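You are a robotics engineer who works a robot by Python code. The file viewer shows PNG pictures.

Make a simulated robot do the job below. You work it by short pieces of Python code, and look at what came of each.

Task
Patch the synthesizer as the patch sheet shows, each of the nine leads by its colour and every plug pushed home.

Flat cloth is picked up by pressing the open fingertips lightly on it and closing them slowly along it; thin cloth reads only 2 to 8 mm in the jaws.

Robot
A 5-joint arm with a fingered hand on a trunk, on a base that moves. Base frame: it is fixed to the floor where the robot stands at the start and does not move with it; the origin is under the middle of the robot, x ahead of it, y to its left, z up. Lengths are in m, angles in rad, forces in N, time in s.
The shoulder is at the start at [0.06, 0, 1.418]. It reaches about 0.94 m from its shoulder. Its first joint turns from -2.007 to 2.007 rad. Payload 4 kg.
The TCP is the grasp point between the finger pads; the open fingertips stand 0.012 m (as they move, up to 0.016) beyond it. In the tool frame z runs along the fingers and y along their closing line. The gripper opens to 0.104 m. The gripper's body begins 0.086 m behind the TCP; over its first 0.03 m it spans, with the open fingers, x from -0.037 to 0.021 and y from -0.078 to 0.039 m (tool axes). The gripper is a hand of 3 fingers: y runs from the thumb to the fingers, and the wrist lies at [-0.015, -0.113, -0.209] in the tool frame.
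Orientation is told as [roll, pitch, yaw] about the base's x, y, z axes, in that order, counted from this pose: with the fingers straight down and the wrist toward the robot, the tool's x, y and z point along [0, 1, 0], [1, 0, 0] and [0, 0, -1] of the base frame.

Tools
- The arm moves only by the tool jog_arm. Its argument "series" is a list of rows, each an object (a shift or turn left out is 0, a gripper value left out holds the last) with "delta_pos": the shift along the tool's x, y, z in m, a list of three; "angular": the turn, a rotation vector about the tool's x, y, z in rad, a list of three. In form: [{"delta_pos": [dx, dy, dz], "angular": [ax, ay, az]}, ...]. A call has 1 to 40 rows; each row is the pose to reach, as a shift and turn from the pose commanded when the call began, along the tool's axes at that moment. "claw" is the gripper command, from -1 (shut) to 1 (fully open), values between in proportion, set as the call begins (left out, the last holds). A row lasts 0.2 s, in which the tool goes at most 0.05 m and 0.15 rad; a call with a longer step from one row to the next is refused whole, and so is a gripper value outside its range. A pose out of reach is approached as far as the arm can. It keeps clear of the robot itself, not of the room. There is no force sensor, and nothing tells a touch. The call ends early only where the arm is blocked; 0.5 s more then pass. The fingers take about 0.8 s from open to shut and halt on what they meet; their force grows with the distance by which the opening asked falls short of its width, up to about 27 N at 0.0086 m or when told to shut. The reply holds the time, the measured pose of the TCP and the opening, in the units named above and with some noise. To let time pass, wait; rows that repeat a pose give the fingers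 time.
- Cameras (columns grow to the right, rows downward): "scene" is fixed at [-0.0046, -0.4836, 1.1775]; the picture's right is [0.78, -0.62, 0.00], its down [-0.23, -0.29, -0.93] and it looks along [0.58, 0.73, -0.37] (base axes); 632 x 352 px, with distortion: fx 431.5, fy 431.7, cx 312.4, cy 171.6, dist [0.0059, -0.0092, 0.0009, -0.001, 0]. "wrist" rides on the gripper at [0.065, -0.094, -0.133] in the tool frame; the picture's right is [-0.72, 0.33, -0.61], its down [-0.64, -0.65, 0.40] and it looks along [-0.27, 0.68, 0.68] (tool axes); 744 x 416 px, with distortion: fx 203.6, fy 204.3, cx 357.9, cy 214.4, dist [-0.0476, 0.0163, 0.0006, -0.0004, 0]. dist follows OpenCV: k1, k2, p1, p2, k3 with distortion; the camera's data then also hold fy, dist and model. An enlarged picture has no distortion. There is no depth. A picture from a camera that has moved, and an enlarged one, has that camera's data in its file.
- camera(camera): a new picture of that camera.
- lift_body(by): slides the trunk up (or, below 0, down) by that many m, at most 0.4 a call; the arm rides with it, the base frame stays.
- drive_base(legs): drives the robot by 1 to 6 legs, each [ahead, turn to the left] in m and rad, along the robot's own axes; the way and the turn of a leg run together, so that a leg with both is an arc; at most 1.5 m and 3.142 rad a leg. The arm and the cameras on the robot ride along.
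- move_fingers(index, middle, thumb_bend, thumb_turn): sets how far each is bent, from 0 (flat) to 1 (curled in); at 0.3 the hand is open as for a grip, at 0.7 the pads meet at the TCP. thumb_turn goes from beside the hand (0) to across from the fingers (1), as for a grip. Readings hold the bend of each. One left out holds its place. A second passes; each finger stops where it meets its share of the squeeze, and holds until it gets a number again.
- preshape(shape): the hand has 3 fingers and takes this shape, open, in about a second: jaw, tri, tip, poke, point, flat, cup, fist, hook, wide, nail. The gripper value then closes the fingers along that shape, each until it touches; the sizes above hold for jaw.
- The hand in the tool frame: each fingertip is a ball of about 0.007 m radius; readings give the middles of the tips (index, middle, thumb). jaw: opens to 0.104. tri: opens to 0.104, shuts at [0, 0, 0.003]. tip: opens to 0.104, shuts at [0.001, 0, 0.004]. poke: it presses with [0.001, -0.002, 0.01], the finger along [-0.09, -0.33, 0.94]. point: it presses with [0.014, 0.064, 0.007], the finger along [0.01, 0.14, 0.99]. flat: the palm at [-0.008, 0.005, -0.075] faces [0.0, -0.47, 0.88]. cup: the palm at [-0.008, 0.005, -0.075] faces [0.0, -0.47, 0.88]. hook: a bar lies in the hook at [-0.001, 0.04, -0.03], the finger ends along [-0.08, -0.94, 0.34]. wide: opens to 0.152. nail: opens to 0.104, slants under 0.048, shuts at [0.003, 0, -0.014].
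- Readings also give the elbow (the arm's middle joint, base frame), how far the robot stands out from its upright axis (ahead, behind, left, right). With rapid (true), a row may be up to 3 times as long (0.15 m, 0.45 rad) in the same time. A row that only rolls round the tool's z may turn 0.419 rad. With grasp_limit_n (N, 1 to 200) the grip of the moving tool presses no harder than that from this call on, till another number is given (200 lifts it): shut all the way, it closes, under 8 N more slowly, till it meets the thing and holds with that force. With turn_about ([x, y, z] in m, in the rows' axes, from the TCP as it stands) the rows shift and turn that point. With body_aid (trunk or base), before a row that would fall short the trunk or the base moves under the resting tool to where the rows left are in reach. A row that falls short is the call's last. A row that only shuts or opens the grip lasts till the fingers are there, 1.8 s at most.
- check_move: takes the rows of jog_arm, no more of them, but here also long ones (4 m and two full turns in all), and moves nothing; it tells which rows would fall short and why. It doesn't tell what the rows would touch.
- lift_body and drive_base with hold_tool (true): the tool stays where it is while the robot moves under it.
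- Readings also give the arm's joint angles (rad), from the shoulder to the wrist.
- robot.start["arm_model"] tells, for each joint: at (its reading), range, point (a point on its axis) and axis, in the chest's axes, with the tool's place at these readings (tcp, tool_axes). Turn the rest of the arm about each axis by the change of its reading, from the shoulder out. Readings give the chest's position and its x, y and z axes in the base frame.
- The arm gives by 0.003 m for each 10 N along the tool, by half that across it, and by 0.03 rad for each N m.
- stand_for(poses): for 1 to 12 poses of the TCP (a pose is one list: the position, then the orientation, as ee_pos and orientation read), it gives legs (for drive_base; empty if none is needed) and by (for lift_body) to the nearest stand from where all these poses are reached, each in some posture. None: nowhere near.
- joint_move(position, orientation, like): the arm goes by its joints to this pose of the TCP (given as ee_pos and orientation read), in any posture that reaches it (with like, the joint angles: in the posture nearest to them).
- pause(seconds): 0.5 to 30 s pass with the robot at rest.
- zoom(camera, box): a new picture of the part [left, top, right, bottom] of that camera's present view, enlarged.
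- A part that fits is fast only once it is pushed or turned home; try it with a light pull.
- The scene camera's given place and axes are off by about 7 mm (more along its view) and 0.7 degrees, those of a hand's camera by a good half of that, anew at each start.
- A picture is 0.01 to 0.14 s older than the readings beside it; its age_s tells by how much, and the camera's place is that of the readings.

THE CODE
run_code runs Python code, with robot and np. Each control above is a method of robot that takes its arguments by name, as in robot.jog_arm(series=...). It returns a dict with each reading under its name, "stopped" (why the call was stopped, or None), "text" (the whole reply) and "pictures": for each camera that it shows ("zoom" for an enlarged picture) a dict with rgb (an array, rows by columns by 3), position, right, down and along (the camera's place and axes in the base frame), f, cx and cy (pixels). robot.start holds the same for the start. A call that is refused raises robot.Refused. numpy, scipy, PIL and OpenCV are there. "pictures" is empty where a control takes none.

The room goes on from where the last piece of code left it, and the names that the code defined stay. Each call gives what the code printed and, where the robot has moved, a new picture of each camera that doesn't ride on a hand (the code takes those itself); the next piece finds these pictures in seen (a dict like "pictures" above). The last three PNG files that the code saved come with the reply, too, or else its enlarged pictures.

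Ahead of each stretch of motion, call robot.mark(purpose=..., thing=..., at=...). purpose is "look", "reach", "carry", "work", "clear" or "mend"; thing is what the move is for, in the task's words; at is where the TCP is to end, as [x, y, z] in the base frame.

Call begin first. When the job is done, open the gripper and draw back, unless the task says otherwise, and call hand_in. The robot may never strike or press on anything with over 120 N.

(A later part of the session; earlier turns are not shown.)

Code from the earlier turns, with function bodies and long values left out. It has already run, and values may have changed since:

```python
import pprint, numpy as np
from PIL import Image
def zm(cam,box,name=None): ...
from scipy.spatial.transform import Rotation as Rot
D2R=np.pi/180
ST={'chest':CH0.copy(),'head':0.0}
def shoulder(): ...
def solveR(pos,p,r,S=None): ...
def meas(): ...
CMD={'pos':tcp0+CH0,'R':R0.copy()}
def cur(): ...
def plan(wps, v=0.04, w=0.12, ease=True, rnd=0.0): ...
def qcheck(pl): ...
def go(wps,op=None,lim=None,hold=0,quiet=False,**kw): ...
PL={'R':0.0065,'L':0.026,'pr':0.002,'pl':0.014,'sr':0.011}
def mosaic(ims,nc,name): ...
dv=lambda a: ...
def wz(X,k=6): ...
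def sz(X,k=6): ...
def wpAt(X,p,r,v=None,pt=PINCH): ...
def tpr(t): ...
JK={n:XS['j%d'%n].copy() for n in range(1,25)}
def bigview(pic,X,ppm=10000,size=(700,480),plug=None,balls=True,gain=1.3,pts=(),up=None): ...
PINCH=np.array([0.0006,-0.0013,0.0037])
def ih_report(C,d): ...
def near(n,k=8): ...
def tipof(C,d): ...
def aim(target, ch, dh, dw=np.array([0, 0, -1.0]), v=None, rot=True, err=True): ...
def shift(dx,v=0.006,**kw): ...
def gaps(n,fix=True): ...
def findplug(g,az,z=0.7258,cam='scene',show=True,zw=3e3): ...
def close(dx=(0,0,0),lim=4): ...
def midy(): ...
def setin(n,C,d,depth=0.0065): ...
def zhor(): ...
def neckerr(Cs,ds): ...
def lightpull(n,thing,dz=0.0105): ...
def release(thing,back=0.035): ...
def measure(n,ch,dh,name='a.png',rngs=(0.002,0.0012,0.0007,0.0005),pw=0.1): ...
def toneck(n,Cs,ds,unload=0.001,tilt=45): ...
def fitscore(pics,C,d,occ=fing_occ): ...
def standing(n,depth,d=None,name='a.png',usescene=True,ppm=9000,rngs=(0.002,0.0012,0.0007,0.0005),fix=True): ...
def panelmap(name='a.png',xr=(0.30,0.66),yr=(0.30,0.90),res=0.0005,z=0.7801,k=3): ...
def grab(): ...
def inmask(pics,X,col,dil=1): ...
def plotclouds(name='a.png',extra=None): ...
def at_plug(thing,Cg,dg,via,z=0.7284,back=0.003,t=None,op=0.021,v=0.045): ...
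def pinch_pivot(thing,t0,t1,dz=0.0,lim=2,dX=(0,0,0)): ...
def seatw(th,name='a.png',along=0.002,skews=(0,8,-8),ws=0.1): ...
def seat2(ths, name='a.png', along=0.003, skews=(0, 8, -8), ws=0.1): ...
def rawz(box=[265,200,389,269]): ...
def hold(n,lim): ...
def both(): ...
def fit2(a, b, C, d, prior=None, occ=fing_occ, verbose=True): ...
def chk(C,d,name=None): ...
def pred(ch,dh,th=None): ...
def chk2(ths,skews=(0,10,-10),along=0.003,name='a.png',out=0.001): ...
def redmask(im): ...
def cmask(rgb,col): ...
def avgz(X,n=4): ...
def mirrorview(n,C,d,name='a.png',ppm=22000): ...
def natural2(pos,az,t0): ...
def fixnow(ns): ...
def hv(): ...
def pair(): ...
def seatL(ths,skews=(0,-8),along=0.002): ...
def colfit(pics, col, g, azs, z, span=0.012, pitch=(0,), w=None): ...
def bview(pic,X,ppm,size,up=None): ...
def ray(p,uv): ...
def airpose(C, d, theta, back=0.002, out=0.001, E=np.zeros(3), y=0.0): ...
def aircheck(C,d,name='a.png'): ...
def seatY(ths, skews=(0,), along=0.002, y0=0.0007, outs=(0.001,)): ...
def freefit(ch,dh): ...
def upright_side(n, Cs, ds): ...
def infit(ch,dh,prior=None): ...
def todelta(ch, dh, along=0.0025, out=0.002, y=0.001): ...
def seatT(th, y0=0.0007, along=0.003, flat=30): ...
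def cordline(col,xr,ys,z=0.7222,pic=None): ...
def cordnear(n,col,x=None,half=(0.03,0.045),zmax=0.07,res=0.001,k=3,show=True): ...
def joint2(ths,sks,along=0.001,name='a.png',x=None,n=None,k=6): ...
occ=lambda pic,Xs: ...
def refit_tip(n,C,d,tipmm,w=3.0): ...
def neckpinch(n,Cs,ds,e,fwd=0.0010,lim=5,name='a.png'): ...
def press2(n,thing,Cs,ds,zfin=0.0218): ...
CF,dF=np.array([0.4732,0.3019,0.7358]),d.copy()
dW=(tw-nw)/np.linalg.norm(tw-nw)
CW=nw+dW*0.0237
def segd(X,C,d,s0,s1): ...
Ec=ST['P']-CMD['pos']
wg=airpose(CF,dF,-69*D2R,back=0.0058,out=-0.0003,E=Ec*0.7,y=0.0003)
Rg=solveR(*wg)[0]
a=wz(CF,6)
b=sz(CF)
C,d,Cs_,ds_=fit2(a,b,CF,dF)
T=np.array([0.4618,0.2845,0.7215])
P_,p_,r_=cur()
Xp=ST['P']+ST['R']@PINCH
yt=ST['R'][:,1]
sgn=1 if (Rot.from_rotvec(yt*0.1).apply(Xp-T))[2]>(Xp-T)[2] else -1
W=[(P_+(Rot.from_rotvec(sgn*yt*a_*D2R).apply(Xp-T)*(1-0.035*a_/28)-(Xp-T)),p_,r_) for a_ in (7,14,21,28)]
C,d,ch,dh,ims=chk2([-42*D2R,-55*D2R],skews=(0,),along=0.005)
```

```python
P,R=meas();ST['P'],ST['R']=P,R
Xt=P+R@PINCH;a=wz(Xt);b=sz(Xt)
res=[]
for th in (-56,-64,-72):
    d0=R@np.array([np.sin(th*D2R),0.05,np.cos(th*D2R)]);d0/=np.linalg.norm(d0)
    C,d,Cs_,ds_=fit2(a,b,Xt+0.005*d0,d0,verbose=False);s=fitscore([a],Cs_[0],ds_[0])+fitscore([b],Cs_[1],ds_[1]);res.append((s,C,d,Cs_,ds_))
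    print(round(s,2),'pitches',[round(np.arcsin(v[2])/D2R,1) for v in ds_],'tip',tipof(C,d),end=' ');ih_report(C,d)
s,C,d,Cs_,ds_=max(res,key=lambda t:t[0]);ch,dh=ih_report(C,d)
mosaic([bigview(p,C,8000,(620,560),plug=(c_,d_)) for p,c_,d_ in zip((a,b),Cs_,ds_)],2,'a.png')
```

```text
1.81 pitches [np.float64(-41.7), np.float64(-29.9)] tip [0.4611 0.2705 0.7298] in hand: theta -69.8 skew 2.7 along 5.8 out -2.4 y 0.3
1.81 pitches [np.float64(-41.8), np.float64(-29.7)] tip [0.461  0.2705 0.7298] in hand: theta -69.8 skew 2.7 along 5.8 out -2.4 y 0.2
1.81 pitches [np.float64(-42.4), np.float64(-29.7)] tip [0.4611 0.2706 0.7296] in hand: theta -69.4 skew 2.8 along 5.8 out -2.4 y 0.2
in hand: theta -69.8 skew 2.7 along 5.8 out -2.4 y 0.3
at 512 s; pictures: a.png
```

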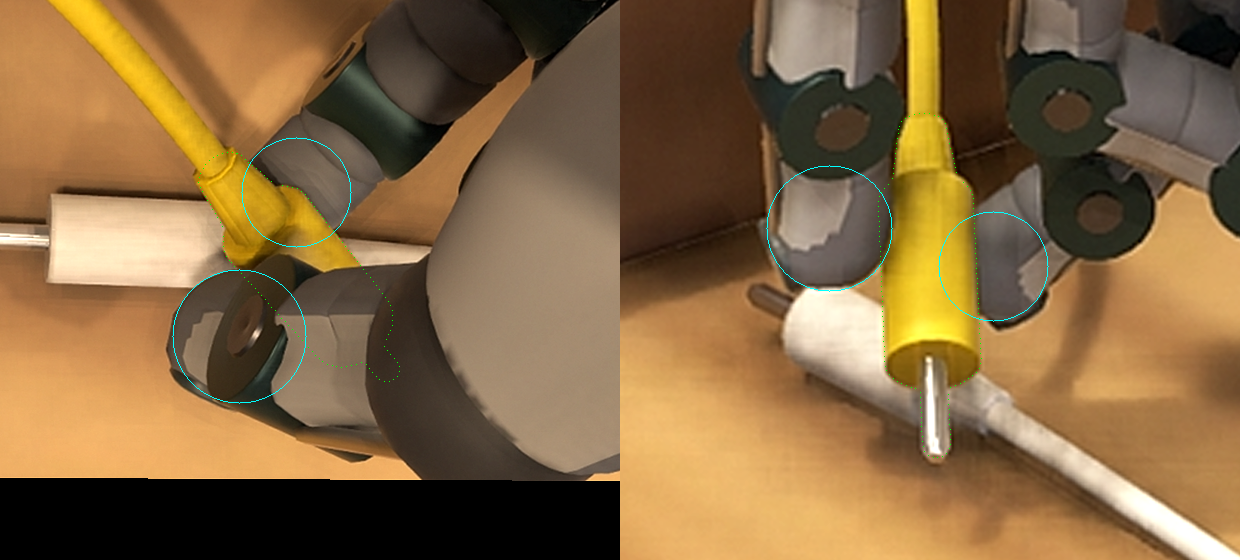

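```python
def dirv(az,pt): return dv(az)*np.cos(pt*D2R)+[0,0,np.sin(pt*D2R)]
Ec=ST['P']-CMD['pos'];th=-69*D2R
kw=dict(back=0.0058,out=-0.001,E=Ec*0.7)
W=[airpose(np.array([0.490,0.291,0.752]),dirv(-116,-34),th,**kw),airpose(np.array([0.525,0.293,0.750]),dirv(-96,-34),th,**kw),airpose(np.array([0.552,0.299,0.744]),dirv(-76,-34),th,**kw),airpose(np.array([0.554,0.300,0.7368]),dirv(-74,-34),th,**kw)+(0.006,)]
for w_ in W:
    R=solveR(*w_[:3])[0];print(np.round(w_[0],4),np.round(w_[1:3],2),'y',np.round(R[:,1],2),'z',np.round(R[:,2],2))
for t_ in (-32,-38,-44):
    w_=airpose(np.array([0.554,0.300,0.7358]),dirv(-76,-34),t_*D2R);R=solveR(*w_)[0];print(t_,np.round(w_[1:3],2),'y',np.round(R[:,1],2),'z',np.round(R[:,2],2),'cam',w_[0]+R@np.array([0.065,-0.094,-0.133]))
robot.mark(purpose='carry',thing='yellow lead, right plug set down clear of the white one',at=[float(v) for v in W[-1][0]])
r=go(W,v=0.018,w=0.1,op=0,lim=2,rnd=0.7,quiet=True);print(r['t'],r['opening'],r['fingertips'])
P,R=meas();ST['P'],ST['R']=P,R
Xt=P+R@PINCH;a=wz(Xt);b=sz(Xt)
C,d,Cs_,ds_=fit2(a,b,P+R@ch,R@dh);ch,dh=ih_report(C,d)
mosaic([bigview(p,C,8000,(620,560),plug=(c_,d_)) for p,c_,d_ in zip((a,b),Cs_,ds_)],2,'a.png')
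```

```text
[0.4942 0.293  0.758 ] [1.15 0.64] y [ 0.93 -0.24 -0.29] z [-0.21  0.31 -0.93]
[0.5273 0.2959 0.7564] [0.96 0.41] y [ 1.   -0.05 -0.07] z [-0.06  0.23 -0.97]
[0.5517 0.3018 0.7507] [0.58 0.3 ] y [0.95 0.02 0.31] z [ 0.29  0.27 -0.92]
[0.5534 0.3027 0.7435] [0.53 0.3 ] y [0.93 0.02 0.36] z [ 0.34  0.28 -0.9 ]
-32 [ 1.75 -0.78] y [ 0.23  0.68 -0.69] z [-0.38 -0.59 -0.71] cam [0.5274 0.3469 0.9067]
-38 [ 1.73 -0.67] y [ 0.32  0.64 -0.7 ] z [-0.43 -0.55 -0.71] cam [0.5297 0.352  0.9056]
-44 [ 1.72 -0.57] y [ 0.4  0.6 -0.7] z [-0.48 -0.51 -0.71] cam [0.5324 0.3561 0.9046]
514.8 0.0071 [[0.0008, 0.0089, 0.0041], [-0.0085, -0.0026, -0.0498], [0.0002, -0.0137, 0.003]]
view score 0.95 [0.5541 0.2994 0.7411] az -59.7 pitch -38.2
view score 0.86 [0.5543 0.2978 0.7386] az -77.3 pitch -30.6
joined [0.5557 0.299  0.7386] miss [1. 1.] az -70.7 pitch -35.5 tip [0.5628 0.2789 0.7234]
in hand: theta -66.6 skew 1.9 along 7.7 out -0.6 y 0.9
at 515 s; pictures: scene, a.png
```

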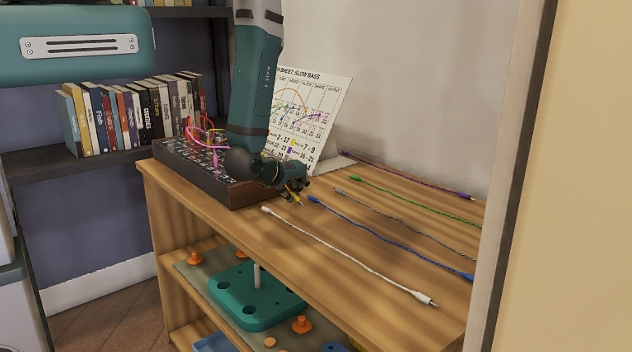

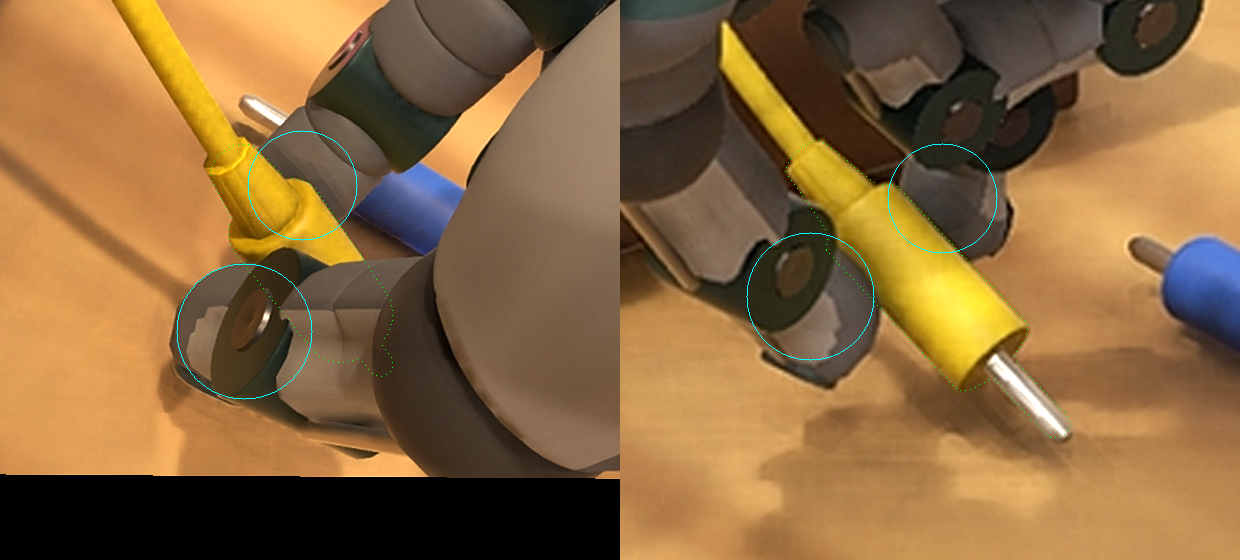

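```python
def family(C,d,ps=np.arange(0.1,1.95,0.15)):
    out=[]
    for p in ps:
        rs=np.linspace(-2.2,2.2,221);f=np.array([solveR(C,p,r)[0][:,1]@d for r in rs])
        for i in np.where(f[:-1]*f[1:]<0)[0]:
            r=rs[i]-f[i]*(rs[i+1]-rs[i])/(f[i+1]-f[i]);R=solveR(C,p,r)[0];v=R.T@d
            if v[2]>-0.2: out.append((p,r,np.arctan2(v[0],v[2])/D2R,R));print('p %.2f r %.2f theta %.0f'%out[-1][:3],'y',np.round(R[:,1],2),'z',np.round(R[:,2],2),'BAD' if qcheck([(C,R,p,r)]) else '')
    return out
for az in (-75,-60):
    print(az);fam=family(np.array([0.555,0.299,0.736]),dirv(az,-34))
```

```text
-75
p 0.10 r 0.54 theta -85 y [ 0.75 -0.23  0.62] z [ 0.64  0.48 -0.59] 
p 0.25 r 0.47 theta -80 y [ 0.83 -0.16  0.54] z [ 0.55  0.42 -0.72] 
p 0.40 r 0.38 theta -74 y [ 0.89 -0.07  0.45] z [ 0.44  0.35 -0.82] 
p 0.55 r 0.29 theta -69 y [0.94 0.02 0.34] z [ 0.32  0.27 -0.91] 
p 0.70 r 0.19 theta -64 y [0.97 0.11 0.21] z [ 0.19  0.17 -0.97] 
p 0.85 r 0.08 theta -59 y [0.97 0.21 0.07] z [ 0.06  0.07 -1.  ] 
p 1.00 r -0.03 theta -55 y [ 0.95  0.31 -0.08] z [-0.07 -0.04 -1.  ] 
p 1.15 r -0.15 theta -51 y [ 0.89  0.4  -0.23] z [-0.18 -0.15 -0.97] 
p 1.30 r -0.27 theta -49 y [ 0.8   0.47 -0.37] z [-0.28 -0.26 -0.92] 
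p 1.45 r -0.39 theta -46 y [ 0.67  0.54 -0.51] z [-0.36 -0.36 -0.86] 
p 1.60 r -0.49 theta -45 y [ 0.53  0.58 -0.62] z [-0.43 -0.45 -0.78] 
p 1.75 r -0.59 theta -45 y [ 0.37  0.6  -0.71] z [-0.49 -0.52 -0.7 ] 
p 1.90 r -0.66 theta -47 y [ 0.21  0.6  -0.77] z [-0.54 -0.58 -0.6 ] 
-60
p 0.10 r 0.38 theta -70 y [ 0.73 -0.11  0.68] z [ 0.66  0.4  -0.64] 
p 0.25 r 0.27 theta -65 y [ 0.8 -0.   0.6] z [ 0.57  0.32 -0.76] 
p 0.40 r 0.15 theta -59 y [0.86 0.11 0.49] z [ 0.46  0.23 -0.86] 
p 0.55 r 0.03 theta -55 y [0.9  0.23 0.37] z [ 0.35  0.12 -0.93] 
p 0.70 r -0.10 theta -51 y [0.91 0.35 0.22] z [ 0.23  0.01 -0.97] 
p 0.85 r -0.23 theta -47 y [0.88 0.46 0.06] z [ 0.12 -0.1  -0.99] 
p 1.00 r -0.35 theta -45 y [ 0.83  0.56 -0.1 ] z [ 0.02 -0.21 -0.98] 
p 1.15 r -0.47 theta -44 y [ 0.74  0.63 -0.26] z [-0.07 -0.31 -0.95] 
p 1.30 r -0.57 theta -43 y [ 0.62  0.67 -0.4 ] z [-0.15 -0.4  -0.9 ] 
p 1.45 r -0.66 theta -44 y [ 0.5   0.69 -0.52] z [-0.23 -0.47 -0.85] 
p 1.60 r -0.73 theta -46 y [ 0.37  0.69 -0.62] z [-0.31 -0.54 -0.79] 
p 1.75 r -0.77 theta -49 y [ 0.24  0.68 -0.69] z [-0.39 -0.59 -0.71] 
p 1.90 r -0.80 theta -53 y [ 0.12  0.65 -0.75] z [-0.47 -0.63 -0.62]
at 515 s; pictures: none, as the robot has not moved
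```

```python
P_,p_,r_=cur()
r=go([(P_+[0.002,0.003,-0.0025],p_,r_)],v=0.004,quiet=True)
X0=CMD['pos']+CMD['R']@PINCH
robot.mark(purpose='reach',thing='yellow lead, right plug, steeper grip',at=[float(v) for v in CMD['pos']+[0,-0.003,-0.002]])
W=[wpAt(X0+[0,0,0.0005],p_,r_,0.0005)]+[wpAt(X0+np.array([0.0005,-0.003,-0.0005])*s,p_+(1.22-p_)*s,r_+(-0.27-r_)*s) for s in (0.25,0.5,0.75,1)]
r=go(W,op=0.019,lim=4,w=0.11,quiet=True);print(r['t'],r['opening'],r['fingertips'])
P,R=meas();ST['P'],ST['R']=P,R
C0=np.array([0.556,0.301,0.7355]);a=wz(C0);b=sz(C0)
C,d,Cs_,ds_=fit2(a,b,C0,dirv(-75,-33));ch,dh=ih_report(C,d)
mosaic([bigview(p,C,8000,(620,560),plug=(c_,d_)) for p,c_,d_ in zip((a,b),Cs_,ds_)],2,'a.png')
```

```text
519.3 0.0169 [[0.0006, 0.0167, 0.0041], [-0.0092, -0.003, -0.0483], [-0.0001, -0.0181, 0.0026]]
view score 0.93 [0.5556 0.2997 0.7356] az -69.4 pitch -41.6
view score 0.84 [0.5556 0.3019 0.7366] az -84.0 pitch -28.4
joined [0.5545 0.3003 0.7375] miss [0. 0.] az -76.6 pitch -35.0 tip [0.5595 0.2794 0.7225]
in hand: theta -46.1 skew -3.7 along 4.0 out -1.6 y -1.1
at 519 s; pictures: scene, a.png
```

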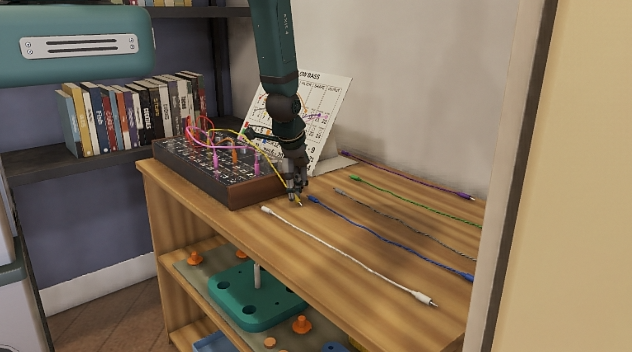

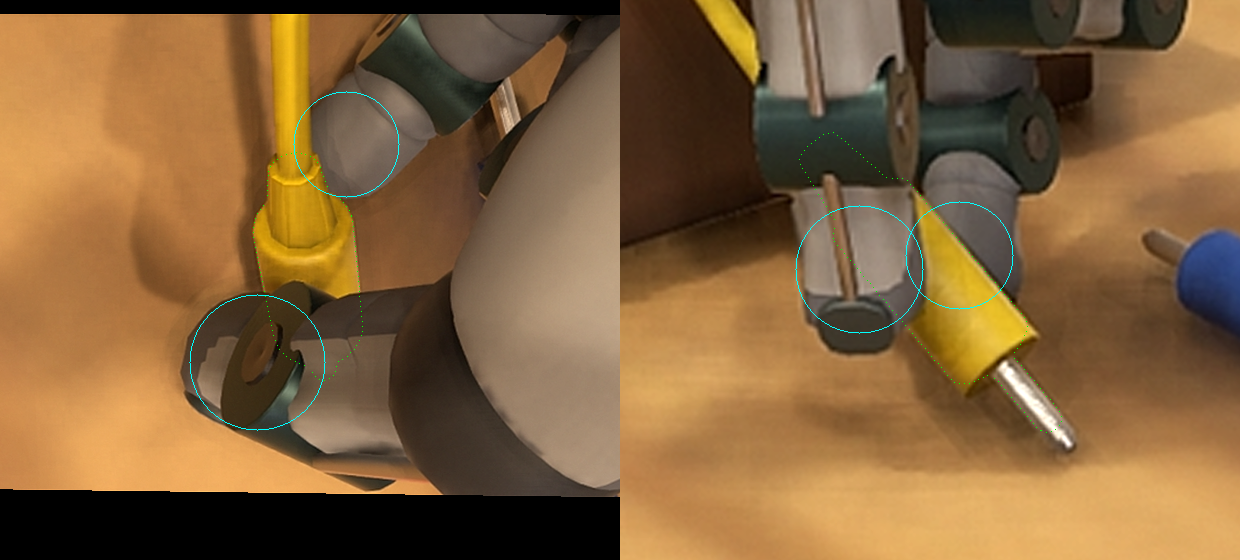

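```python
res=[]
for az,pt in ((-77,-33),(-72,-36),(-82,-30)):
  for o in (0.001,0.003):
    d0=dirv(az,pt);C,d,Cs_,ds_=fit2(a,b,C0+o*d0,d0,verbose=False);s=fitscore([a],Cs_[0],ds_[0])+fitscore([b],Cs_[1],ds_[1]);res.append((s,C,d,Cs_,ds_))
    print(round(s,2),C,'az %.1f pitch %.1f'%(np.arctan2(d[1],d[0])/D2R,np.arcsin(d[2])/D2R),'tip',tipof(C,d),end=' ');ih_report(C,d)
s,C,d,Cs_,ds_=max(res,key=lambda t:t[0]);ch,dh=ih_report(C,d)
mosaic([bigview(p,C,8000,(620,560),plug=(c_,d_)) for p,c_,d_ in zip((a,b),Cs_,ds_)],2,'a.png')
```

```text
1.78 [0.5552 0.2998 0.7362] az -74.6 pitch -36.8 tip [0.5608 0.2796 0.7205] in hand: theta -45.0 skew -1.5 along 5.2 out -1.3 y -0.5
1.8 [0.5552 0.2998 0.7362] az -75.4 pitch -36.4 tip [0.5605 0.2794 0.7206] in hand: theta -45.2 skew -2.2 along 5.2 out -1.2 y -0.4
1.79 [0.5552 0.2998 0.7362] az -62.4 pitch -45.4 tip [0.5638 0.2835 0.7175] in hand: theta -39.9 skew 10.0 along 4.9 out -1.7 y -1.4
1.8 [0.5552 0.2999 0.7361] az -75.3 pitch -36.6 tip [0.5606 0.2795 0.7205] in hand: theta -45.0 skew -2.0 along 5.2 out -1.2 y -0.4
1.78 [0.5552 0.2998 0.7362] az -74.6 pitch -36.8 tip [0.5608 0.2796 0.7205] in hand: theta -45.1 skew -1.4 along 5.2 out -1.3 y -0.5
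1.78 [0.5552 0.2998 0.7362] az -75.4 pitch -36.3 tip [0.5605 0.2794 0.7207] in hand: theta -45.3 skew -2.2 along 5.2 out -1.2 y -0.4
in hand: theta -45.2 skew -2.2 along 5.2 out -1.2 y -0.4
at 519 s; pictures: a.png
```

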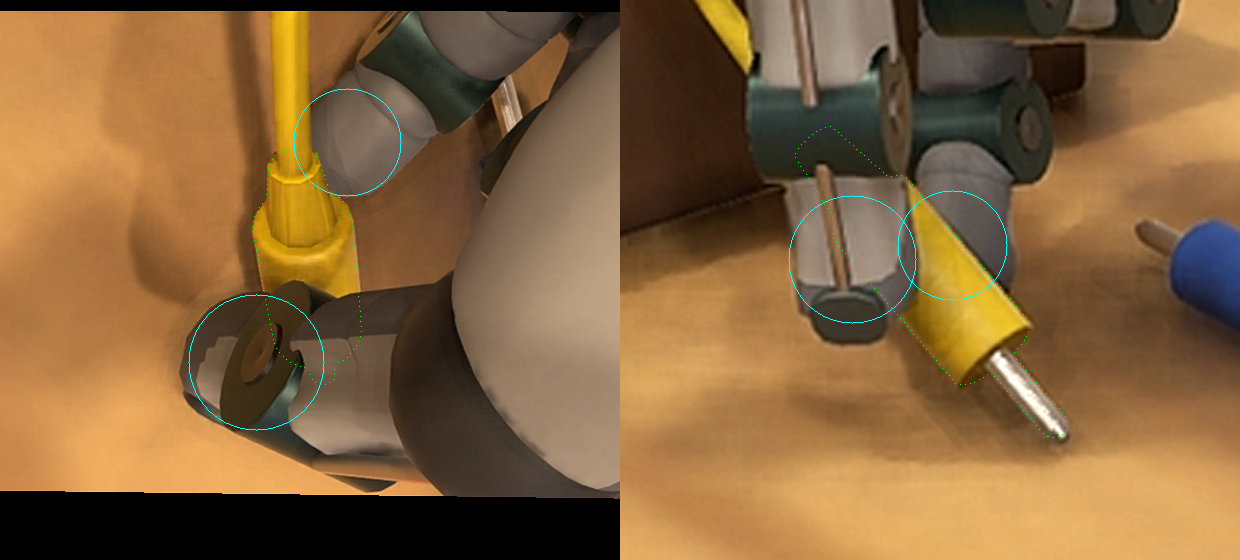

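```python
dx=todelta(ch,dh,along=0.0025,out=0.0,y=0.0003);print(dx*1e3)
r=shift(dx,v=0.004,quiet=True)
r=close(lim=2)
P,R=meas();ST['P'],ST['R']=P,R
a=wz(C);b=sz(C)
C,d,Cs_,ds_=fit2(a,b,C,d);ch,dh=ih_report(C,d)
mosaic([bigview(p,P+R@PINCH,9000,(620,420),plug=(c_,d_)) for p,c_,d_ in zip((a,b),Cs_,ds_)],2,'a.png')
```

```text
[ 0.6107 -2.9811 -0.495 ]
t 521.6 stopped None open 0.0095 bend [0.67, 0.95, 0.66, 1.0] chest [0.043, 0.1539, 1.2808]
 cmd [0.5575 0.3024 0.7399] meas [0.5565 0.3028 0.7401] err mm [-0.9848  0.4771  0.1912] rot mrad [ 1.8744  1.8805 -4.1301] ee-meas [-0.2838  0.0607  0.4056]
 tips [[0.0007, 0.0102, 0.0034], [-0.0083, -0.002, -0.0502], [0.001, -0.0128, 0.0031]]
view score 0.97 [0.5566 0.3011 0.7364] az -67.5 pitch -42.1
view score 0.86 [0.5564 0.2998 0.7374] az -69.7 pitch -39.5
joined [0.5569 0.301  0.7366] miss [0.4 0.4] az -69.3 pitch -40.2 tip [0.564  0.2823 0.7197]
in hand: theta -43.6 skew 4.1 along 1.5 out -1.5 y 1.7
at 522 s; pictures: scene, a.png
```

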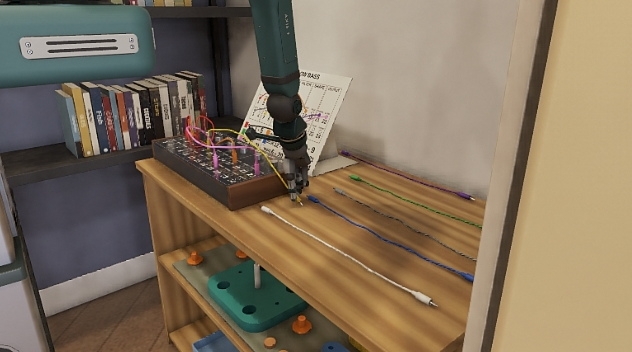

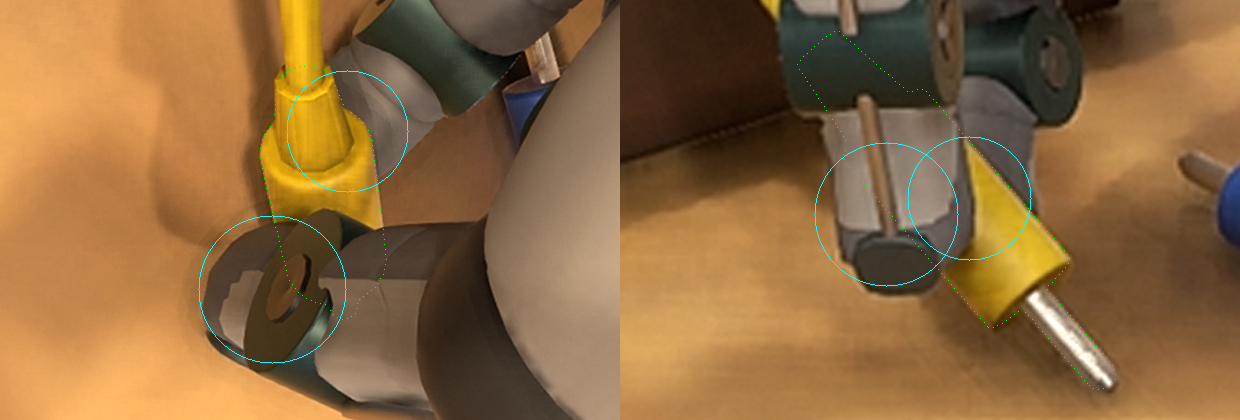

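```python
robot.mark(purpose='carry',thing='yellow lead, right plug to jack 7',at=[float(v) for v in JK[7]+[0,0,0.045]])
P_,p_,r_=cur();X0=CMD['pos']+CMD['R']@PINCH;pe,re=tpr(45*D2R)
def mix(s): return p_+(pe-p_)*s,r_+(re-r_)*s
W=[wpAt(X0+[-0.001,0.004,0.02],*mix(0),0.015),wpAt([0.545,0.325,0.81],*mix(0.12)),wpAt([0.52,0.38,0.875],*mix(0.4)),wpAt([0.487,0.47,0.90],*mix(0.75)),wpAt([0.468,0.58,0.90],*mix(1)),wpAt([0.445,0.69,0.88],*mix(1)),wpAt([0.441,0.728,0.845],*mix(1),0.02)]
pl=plan(W,v=0.03,w=0.11,rnd=1.0);print(len(pl),qcheck(pl))
for a_ in pl[::3]: print(np.round(a_[0],3),'pin',np.round(a_[1]@dh,2))
r=go(W,op=0,lim=5,v=0.03,w=0.11,rnd=1.0,quiet=True);print(r['t'],r['opening'],r['fingertips'])
Image.fromarray(robot.camera(camera='wrist')['pictures']['wrist']['rgb']).resize((1488,832),Image.LANCZOS).save('c.png')
P,R=meas();ST['P'],ST['R']=P,R
x=fixnow(near(7,7))
C,d,ch,dh=joint2([-42,-54],[-8,5],along=0.0015,x=x,n=7)
```

```text
23 []
[0.557 0.303 0.744] pin [ 0.28 -0.71 -0.64]
[0.548 0.322 0.801] pin [ 0.25 -0.69 -0.68]
[0.525 0.37  0.865] pin [ 0.18 -0.59 -0.79]
[0.5   0.434 0.894] pin [ 0.14 -0.39 -0.91]
[0.48  0.51  0.903] pin [ 0.11 -0.15 -0.98]
[0.465 0.595 0.899] pin [ 0.07  0.02 -1.  ]
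[0.448 0.677 0.883] pin [ 0.07  0.04 -1.  ]
[0.442 0.722 0.851] pin [ 0.06  0.04 -1.  ]
526.8 0.0084 [[0.0003, 0.0117, 0.0046], [-0.0078, -0.003, -0.056], [-0.0002, -0.012, 0.0031]]
panelfix [7, 8, 4, 11] mm/mrad [ 2.0393 -2.1945 -1.1569 -1.0442 -0.4534  0.1845] rms 0.012588183865446832
scores [1.67, 1.66, 1.61, 1.55] d [-0.0735  0.0249 -0.997 ] in hand: theta -42.6 skew -3.7 along 0.7 out -0.8 y 0.4
tip-jack [-4.5269 -3.4076 36.3741]
at 528 s; pictures: scene, c.png, a.png
```

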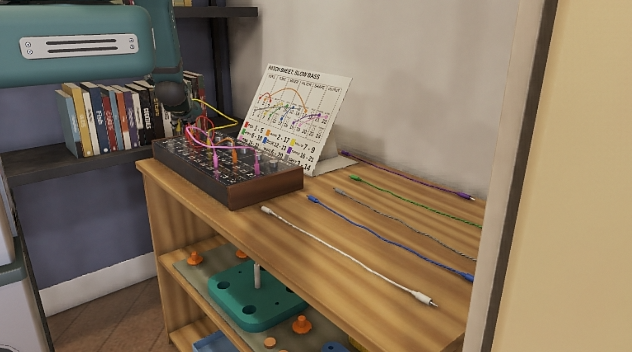

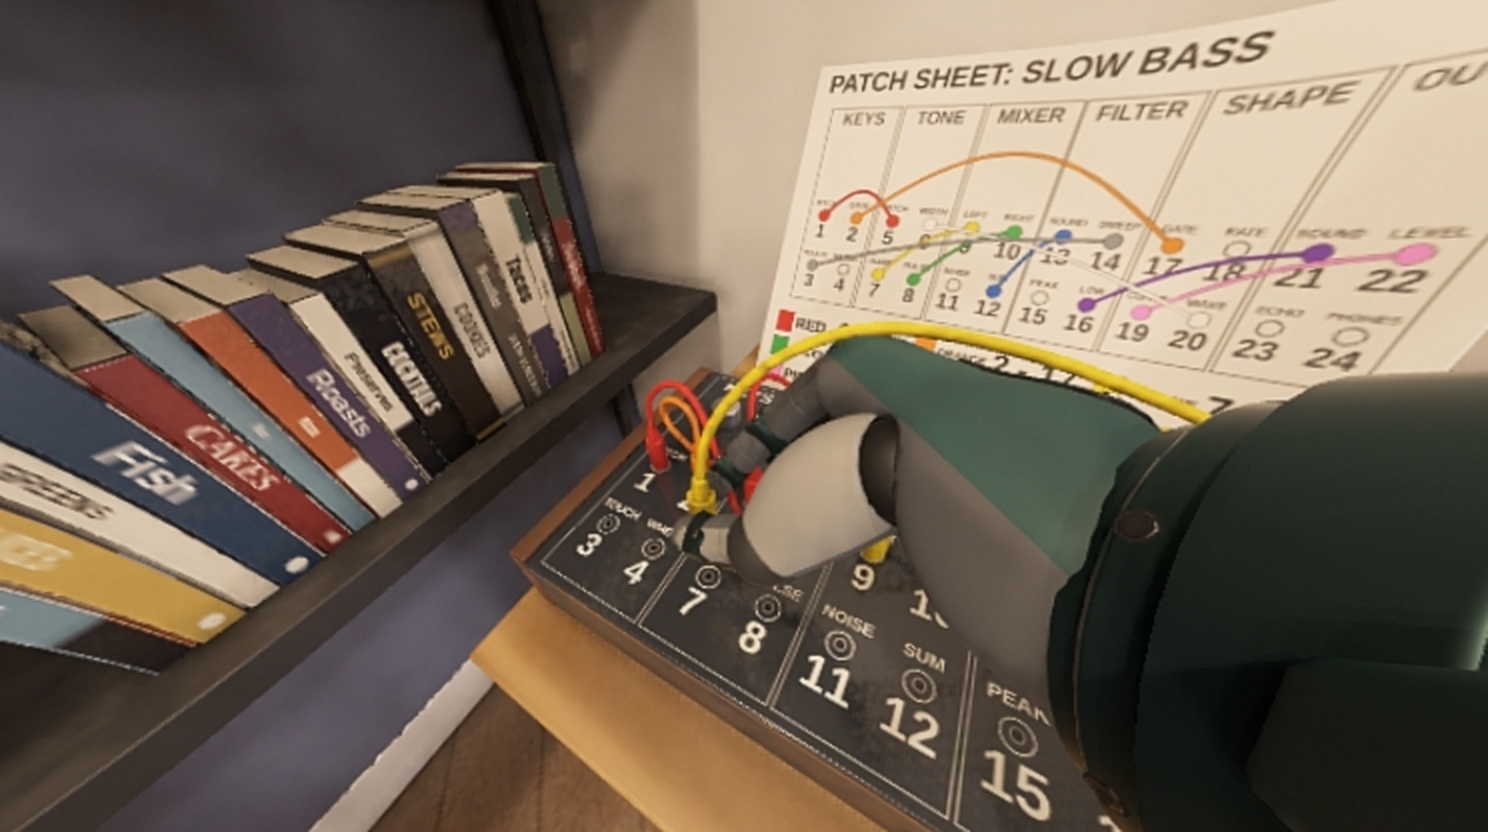

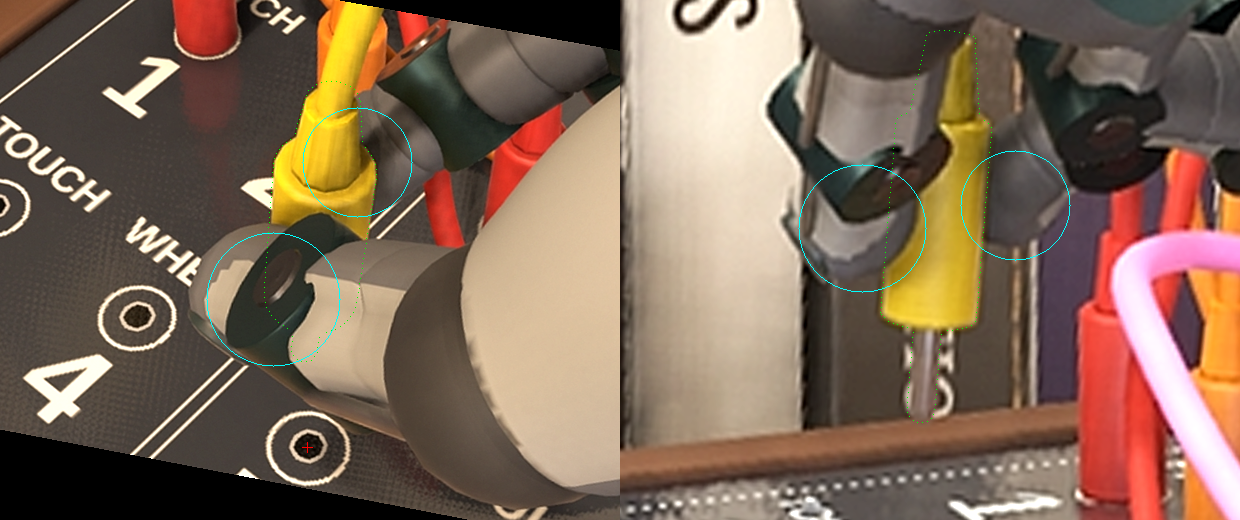

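```python
r=go([aim(JK[7]+[0,0,0.014],ch,dh,v=0.015),aim(JK[7]+[0,0,0.0035],ch,dh,v=0.007)],w=0.08,hold=1,quiet=True);print(r['t'],r['opening'],r['fingertips'])
C,d,ch,dh=measure(7,ch,dh)
```

```text
533.2 0.0068 [[0.0008, 0.0091, 0.0043], [-0.0078, -0.003, -0.056], [-0.0002, -0.012, 0.0031]]
panelfix [8, 4, 11, 12] mm/mrad [ 0.9537 -3.079  -3.0512  0.8368 -0.0963 -0.7461] rms 0.043135059971583053
cands [(1.75, [0.7, -0.2, 3.9]), (1.75, [0.7, -0.2, 3.9]), (1.74, [0.6, -0.3, 3.9]), (1.71, [0.3, -0.9, 3.9]), (1.11, [-4.7, -5.0, 3.9])]
tip-jack mm [ 0.6669 -0.2077  3.8639] d [ 0.0352  0.0089 -0.9993] score 0.90 0.85 true-cmd [ 1.4934 -1.0265 -1.6669]
in hand: theta -42.8 skew -1.3 along 0.9 out -2.0 y 0.2
at 535 s; pictures: scene, a.png
```

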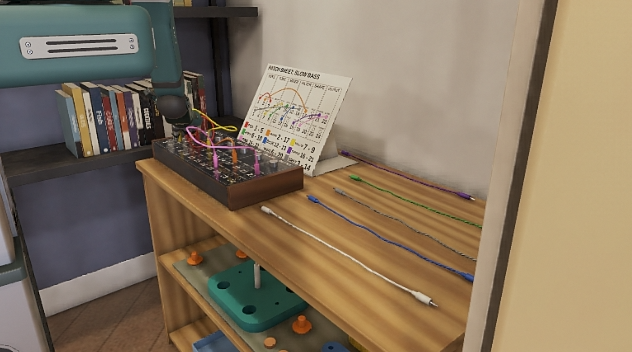

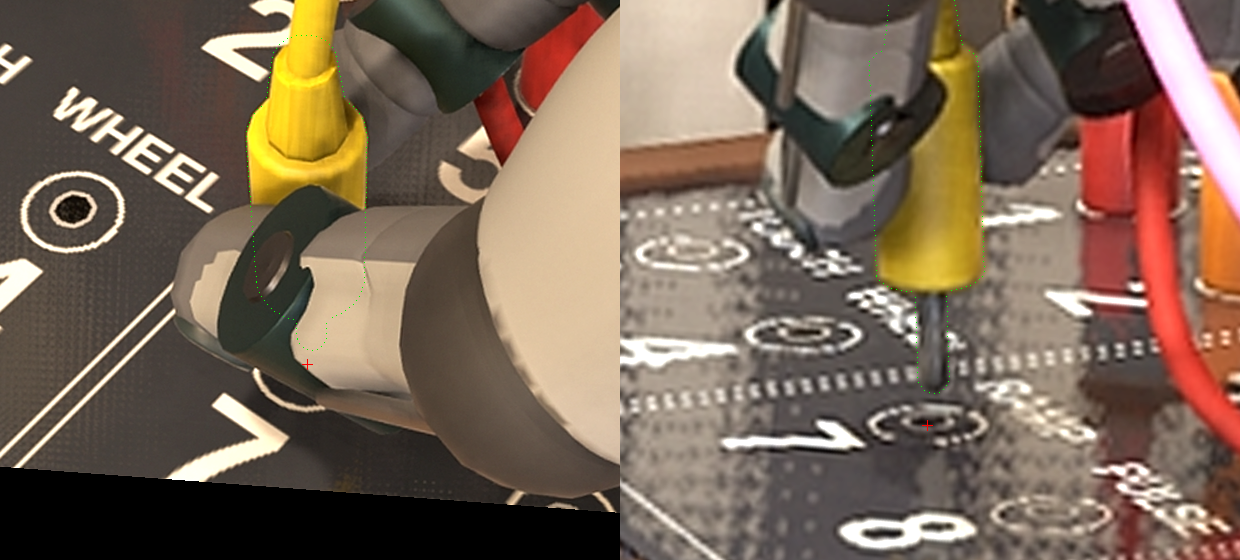

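```python
def insert(n,thing,C,d,depth=0.0056):
    robot.mark(purpose='work',thing='%s pushed into jack %d'%(thing,n),at=[float(v) for v in CMD['pos']+JK[n]-tipof(C,d)+[0,0,-0.0135]])
    r=setin(n,C,d,depth)
    Cs,ds=standing(n,0.0038,name='b.png');ih_report(Cs,ds)
    gap=((Cs+ds*PL['L']/2)[2]-JK[n][2])*1e3
    if ds[2]<-0.985 and gap<10.8:
        r=toneck(n,Cs,ds)
        Cs,ds=standing(n,0.0038);e=neckerr(Cs,ds);return Cs,ds,e
    print('NOT IN');return Cs,ds,None
Cs,ds,e=insert(7,'yellow lead, right plug',C,d)
```

```text
t 536.1 stopped None open 0.0068 bend [0.67, 0.99, 0.68, 1.0] chest [0.0427, 0.1538, 1.2809]
 cmd [0.4437 0.7299 0.8056] meas [0.4436 0.7298 0.8075] err mm [-0.0936 -0.0487  1.9306] rot mrad [ 0.9208  7.305  -6.5135] ee-meas [-0.3099  2.4906 -1.1057]
 tips [[0.0008, 0.0091, 0.0043], [-0.0078, -0.003, -0.056], [-0.0002, -0.012, 0.0031]]
panelfix [4, 11, 3, 12] mm/mrad [ 1.9534 -1.0686 -2.0306  0.5709 -0.1513  1.7436] rms 0.03443176443393425
cands [(1.66, [0.019, -0.007]), (1.66, [0.019, -0.007]), (1.66, [0.019, -0.007]), (1.65, [0.018, -0.007]), (1.64, [0.019, -0.007]), (1.62, [0.006, -0.009]), (0.96, [0.092, 0.172])]
gap mm 10.2 lean [ 0.0187 -0.0067 -0.9998] C-jack [-0.5634  0.2165 22.853 ]
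in hand: theta -43.5 skew -2.5 along 0.2 out -1.5 y 0.3
panelfix [4, 11, 3, 12] mm/mrad [ 2.1683 -2.8156 -1.8779  0.122  -0.2939  0.6893] rms 0.02453453974170624
cands [(1.57, [-0.088, 0.096]), (1.48, [-0.096, 0.078]), (1.15, [-0.043, 0.147]), (1.03, [-0.204, -0.208]), (1.02, [-0.204, -0.204]), (0.69, [-0.038, -0.344]), (0.66, [0.043, -0.085])]
gap mm 10.0 lean [-0.0881  0.0956 -0.9915] C-jack [ 2.2441 -2.4644 22.5889]
neck err: fwd -5.8 side 3.7 up 0.4
at 538 s; pictures: scene, b.png, a.png
```

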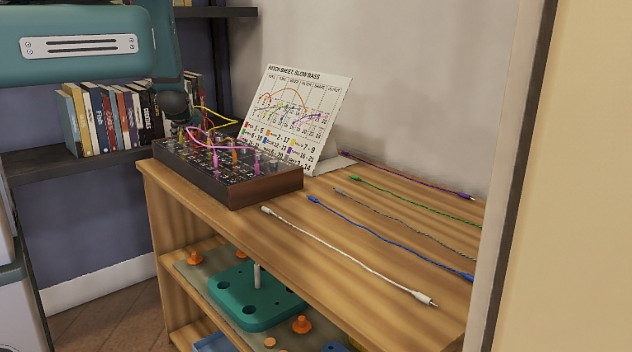

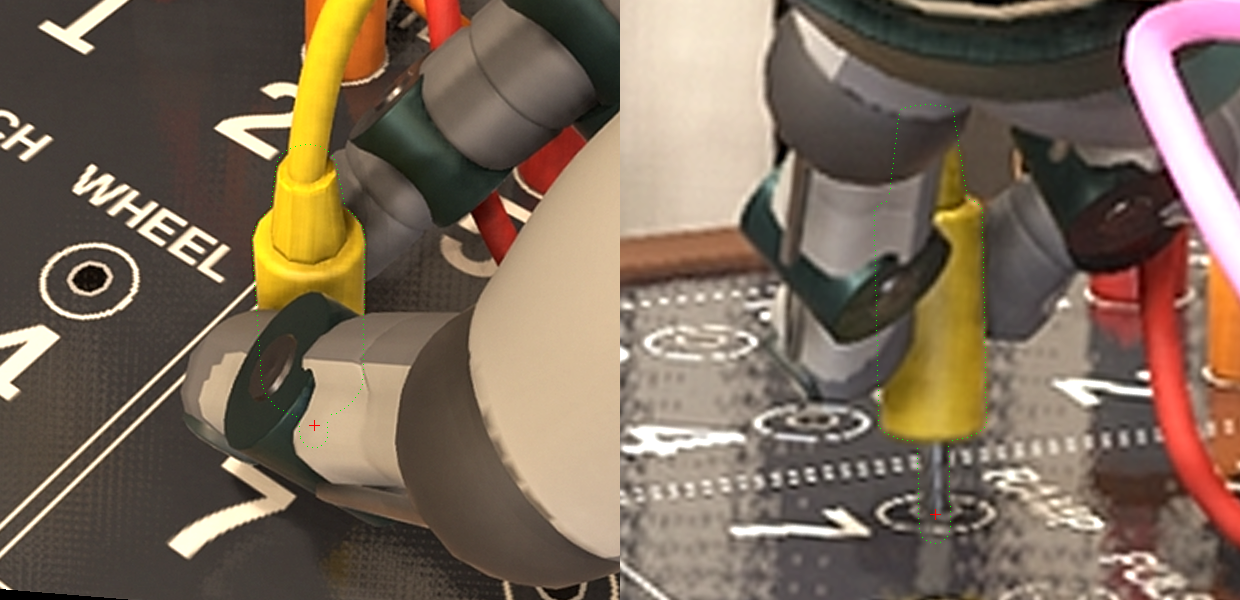

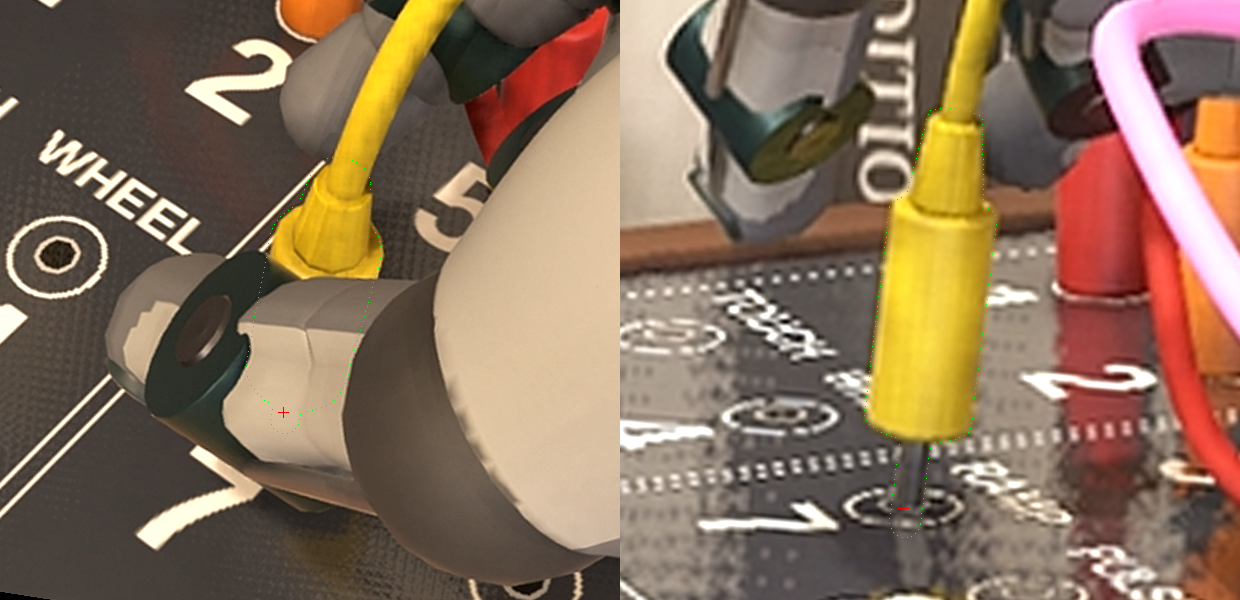

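```python
Cs,ds,e=neckpinch(7,Cs,ds,e,fwd=0.0)
```

```text
neck pinch 17.0 [[0.0013, 0.0081, 0.0038], [-0.0088, -0.0028, -0.0516], [-0.0001, -0.0089, 0.0026]]
panelfix [8, 4, 11, 3, 12, 15] mm/mrad [ 1.3348 -3.2466 -1.1635  0.8125 -0.2005 -0.9334] rms 0.023760577604991024
cands [(1.83, [-0.093, 0.098]), (1.82, [-0.092, 0.098]), (1.81, [-0.09, 0.1]), (1.79, [-0.092, 0.102]), (1.79, [-0.091, 0.101]), (0.72, [-0.026, -0.134]), (0.71, [-0.032, -0.136])]
gap mm 10.1 lean [-0.0928  0.0976 -0.9909] C-jack [ 2.4519 -2.4198 22.7335]
neck err: fwd 0.6 side 0.6 up 0.2
at 541 s; pictures: scene, a.png
```

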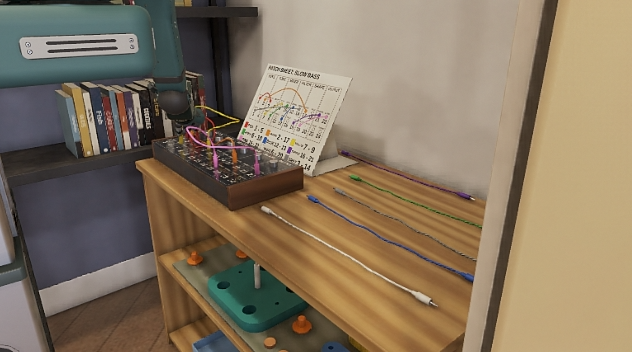

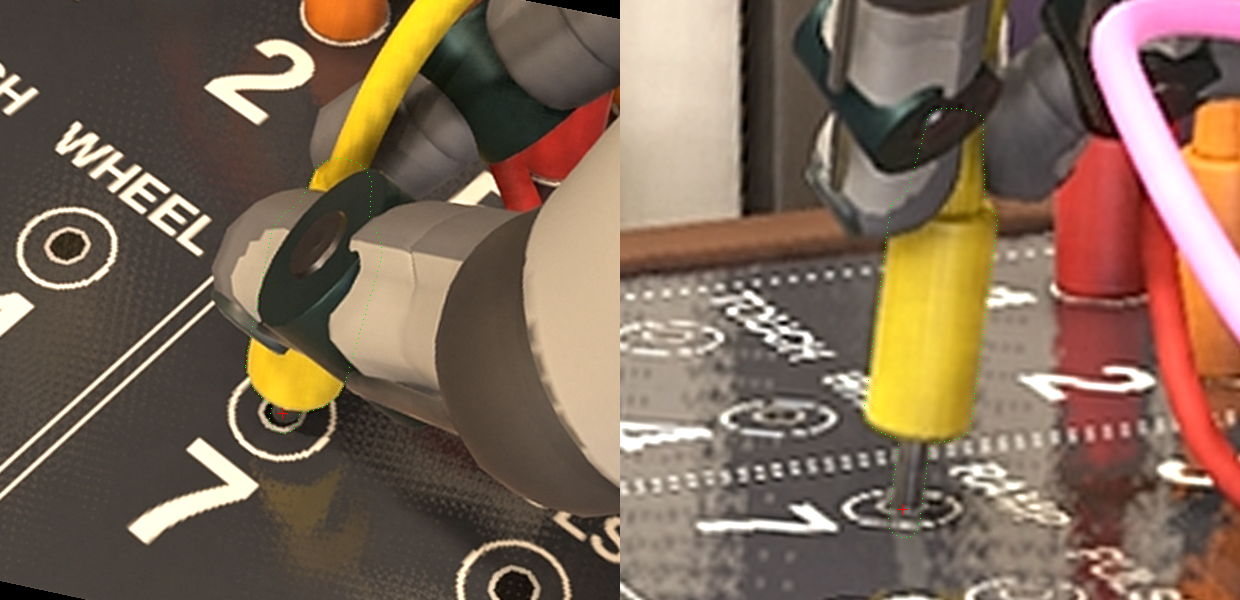

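```python
def press2(n,thing,Cs,ds,zfin=0.0218,krad=0.0009,kz=0.0007):
    zh=zhor();Xn=ST['P']+ST['R']@PINCH;ST['e0']=ST['P']-CMD['pos']
    lat=JK[n]-(Cs-ds*0.0187);lat[2]=0;rad=(JK[n]-shoulder())*[1,1,0];rad/=np.linalg.norm(rad)
    P_,p_,r_=cur();dz=JK[n][2]+zfin-Xn[2];c=-krad*rad-kz*zh
    r=go([(P_+lat*0.9+[0,0,-0.0015],p_,r_),(P_+lat+c+[0,0,-0.008],p_,r_),(P_+lat+c+[0,0,dz],p_,r_)],v=0.0035,hold=1,quiet=True,op=0,lim=10)
    print(r['stopped'],r['fingertips']);finish(n,thing)
def finish(n,thing):
    ims=gaps(n);ST['defl']=(ST['P']-CMD['pos']-ST['e0'])[2];ST['ph']=(ST['P']+ST['R']@PINCH-JK[n])[2];print('deflection %.1f pinch height %.1f'%(ST['defl']*1e3,ST['ph']*1e3))
    if 0.026<ST['ph']<0.0296 and ST['defl']>0.005:
        ims+=lightpull(n,'%s in jack %d'%(thing,n),dz=ST['defl']+0.004)
    mosaic(ims,2,'a.png')
press2(7,'yellow lead, right plug',Cs,ds)
```

```text
None [[0.0024, 0.0079, 0.0056], [-0.0094, -0.0014, -0.0584], [0.0016, -0.0083, 0.0042]]
pinch-jack [-0.0735 -1.3161 28.4297] true-cmd [ 2.2945 -1.0985  4.7153] chest tilt 0.0007 0.001
deflection 6.6 pinch height 28.4
pinch-jack [-0.9155 -1.7151 31.6196] true-cmd [ 1.4621 -1.4721 -2.6701] chest tilt 0.0 -0.0003
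at 544 s; pictures: scene, a.png
```

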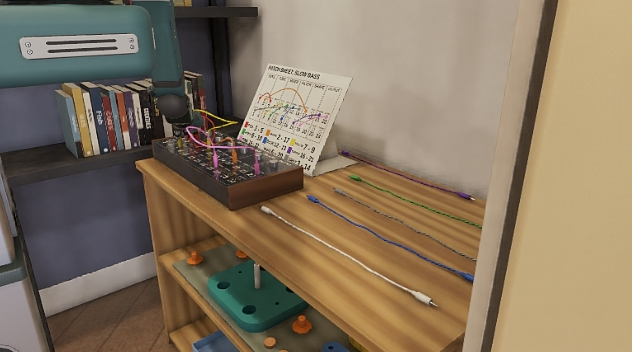

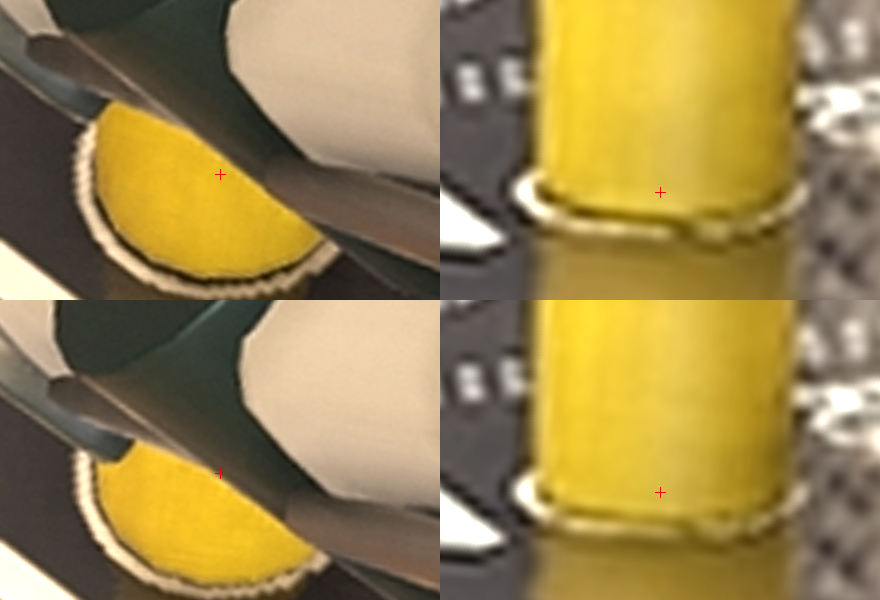

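```python
r=release('yellow lead, right plug in jack 7',0.03)
CW0,dW0,imW=findplug([0.4796,0.3082],94)
Xg=CW0-0.002*dW0;tW=natural2(Xg,np.arctan2(dW0[1],dW0[0]),0.3);print(tW/D2R)
robot.mark(purpose='reach',thing='white lead, left plug',at=[float(v) for v in Xg+[0,0,0.005]])
P_,p_,r_=cur()
W=[(P_+[-0.03,-0.02,0.04],p_,r_,0.03),wpAt([0.425,0.66,0.94],*tpr(38*D2R),0.045),wpAt([0.47,0.56,0.965],*tpr(25*D2R),0.045)]
r=go(W,w=0.12,rnd=1.0,op=0.018,quiet=True)
panelmap('a.png')
z=zm('scene',[140,80,320,215],'b.png')
```

```text
plug [0.4759 0.3081 0.7256] az 96.8 pitch -0.4 rel 74.0 D 0.404
9.45998348389111
at 548 s; pictures: scene, a.png, b.png
```

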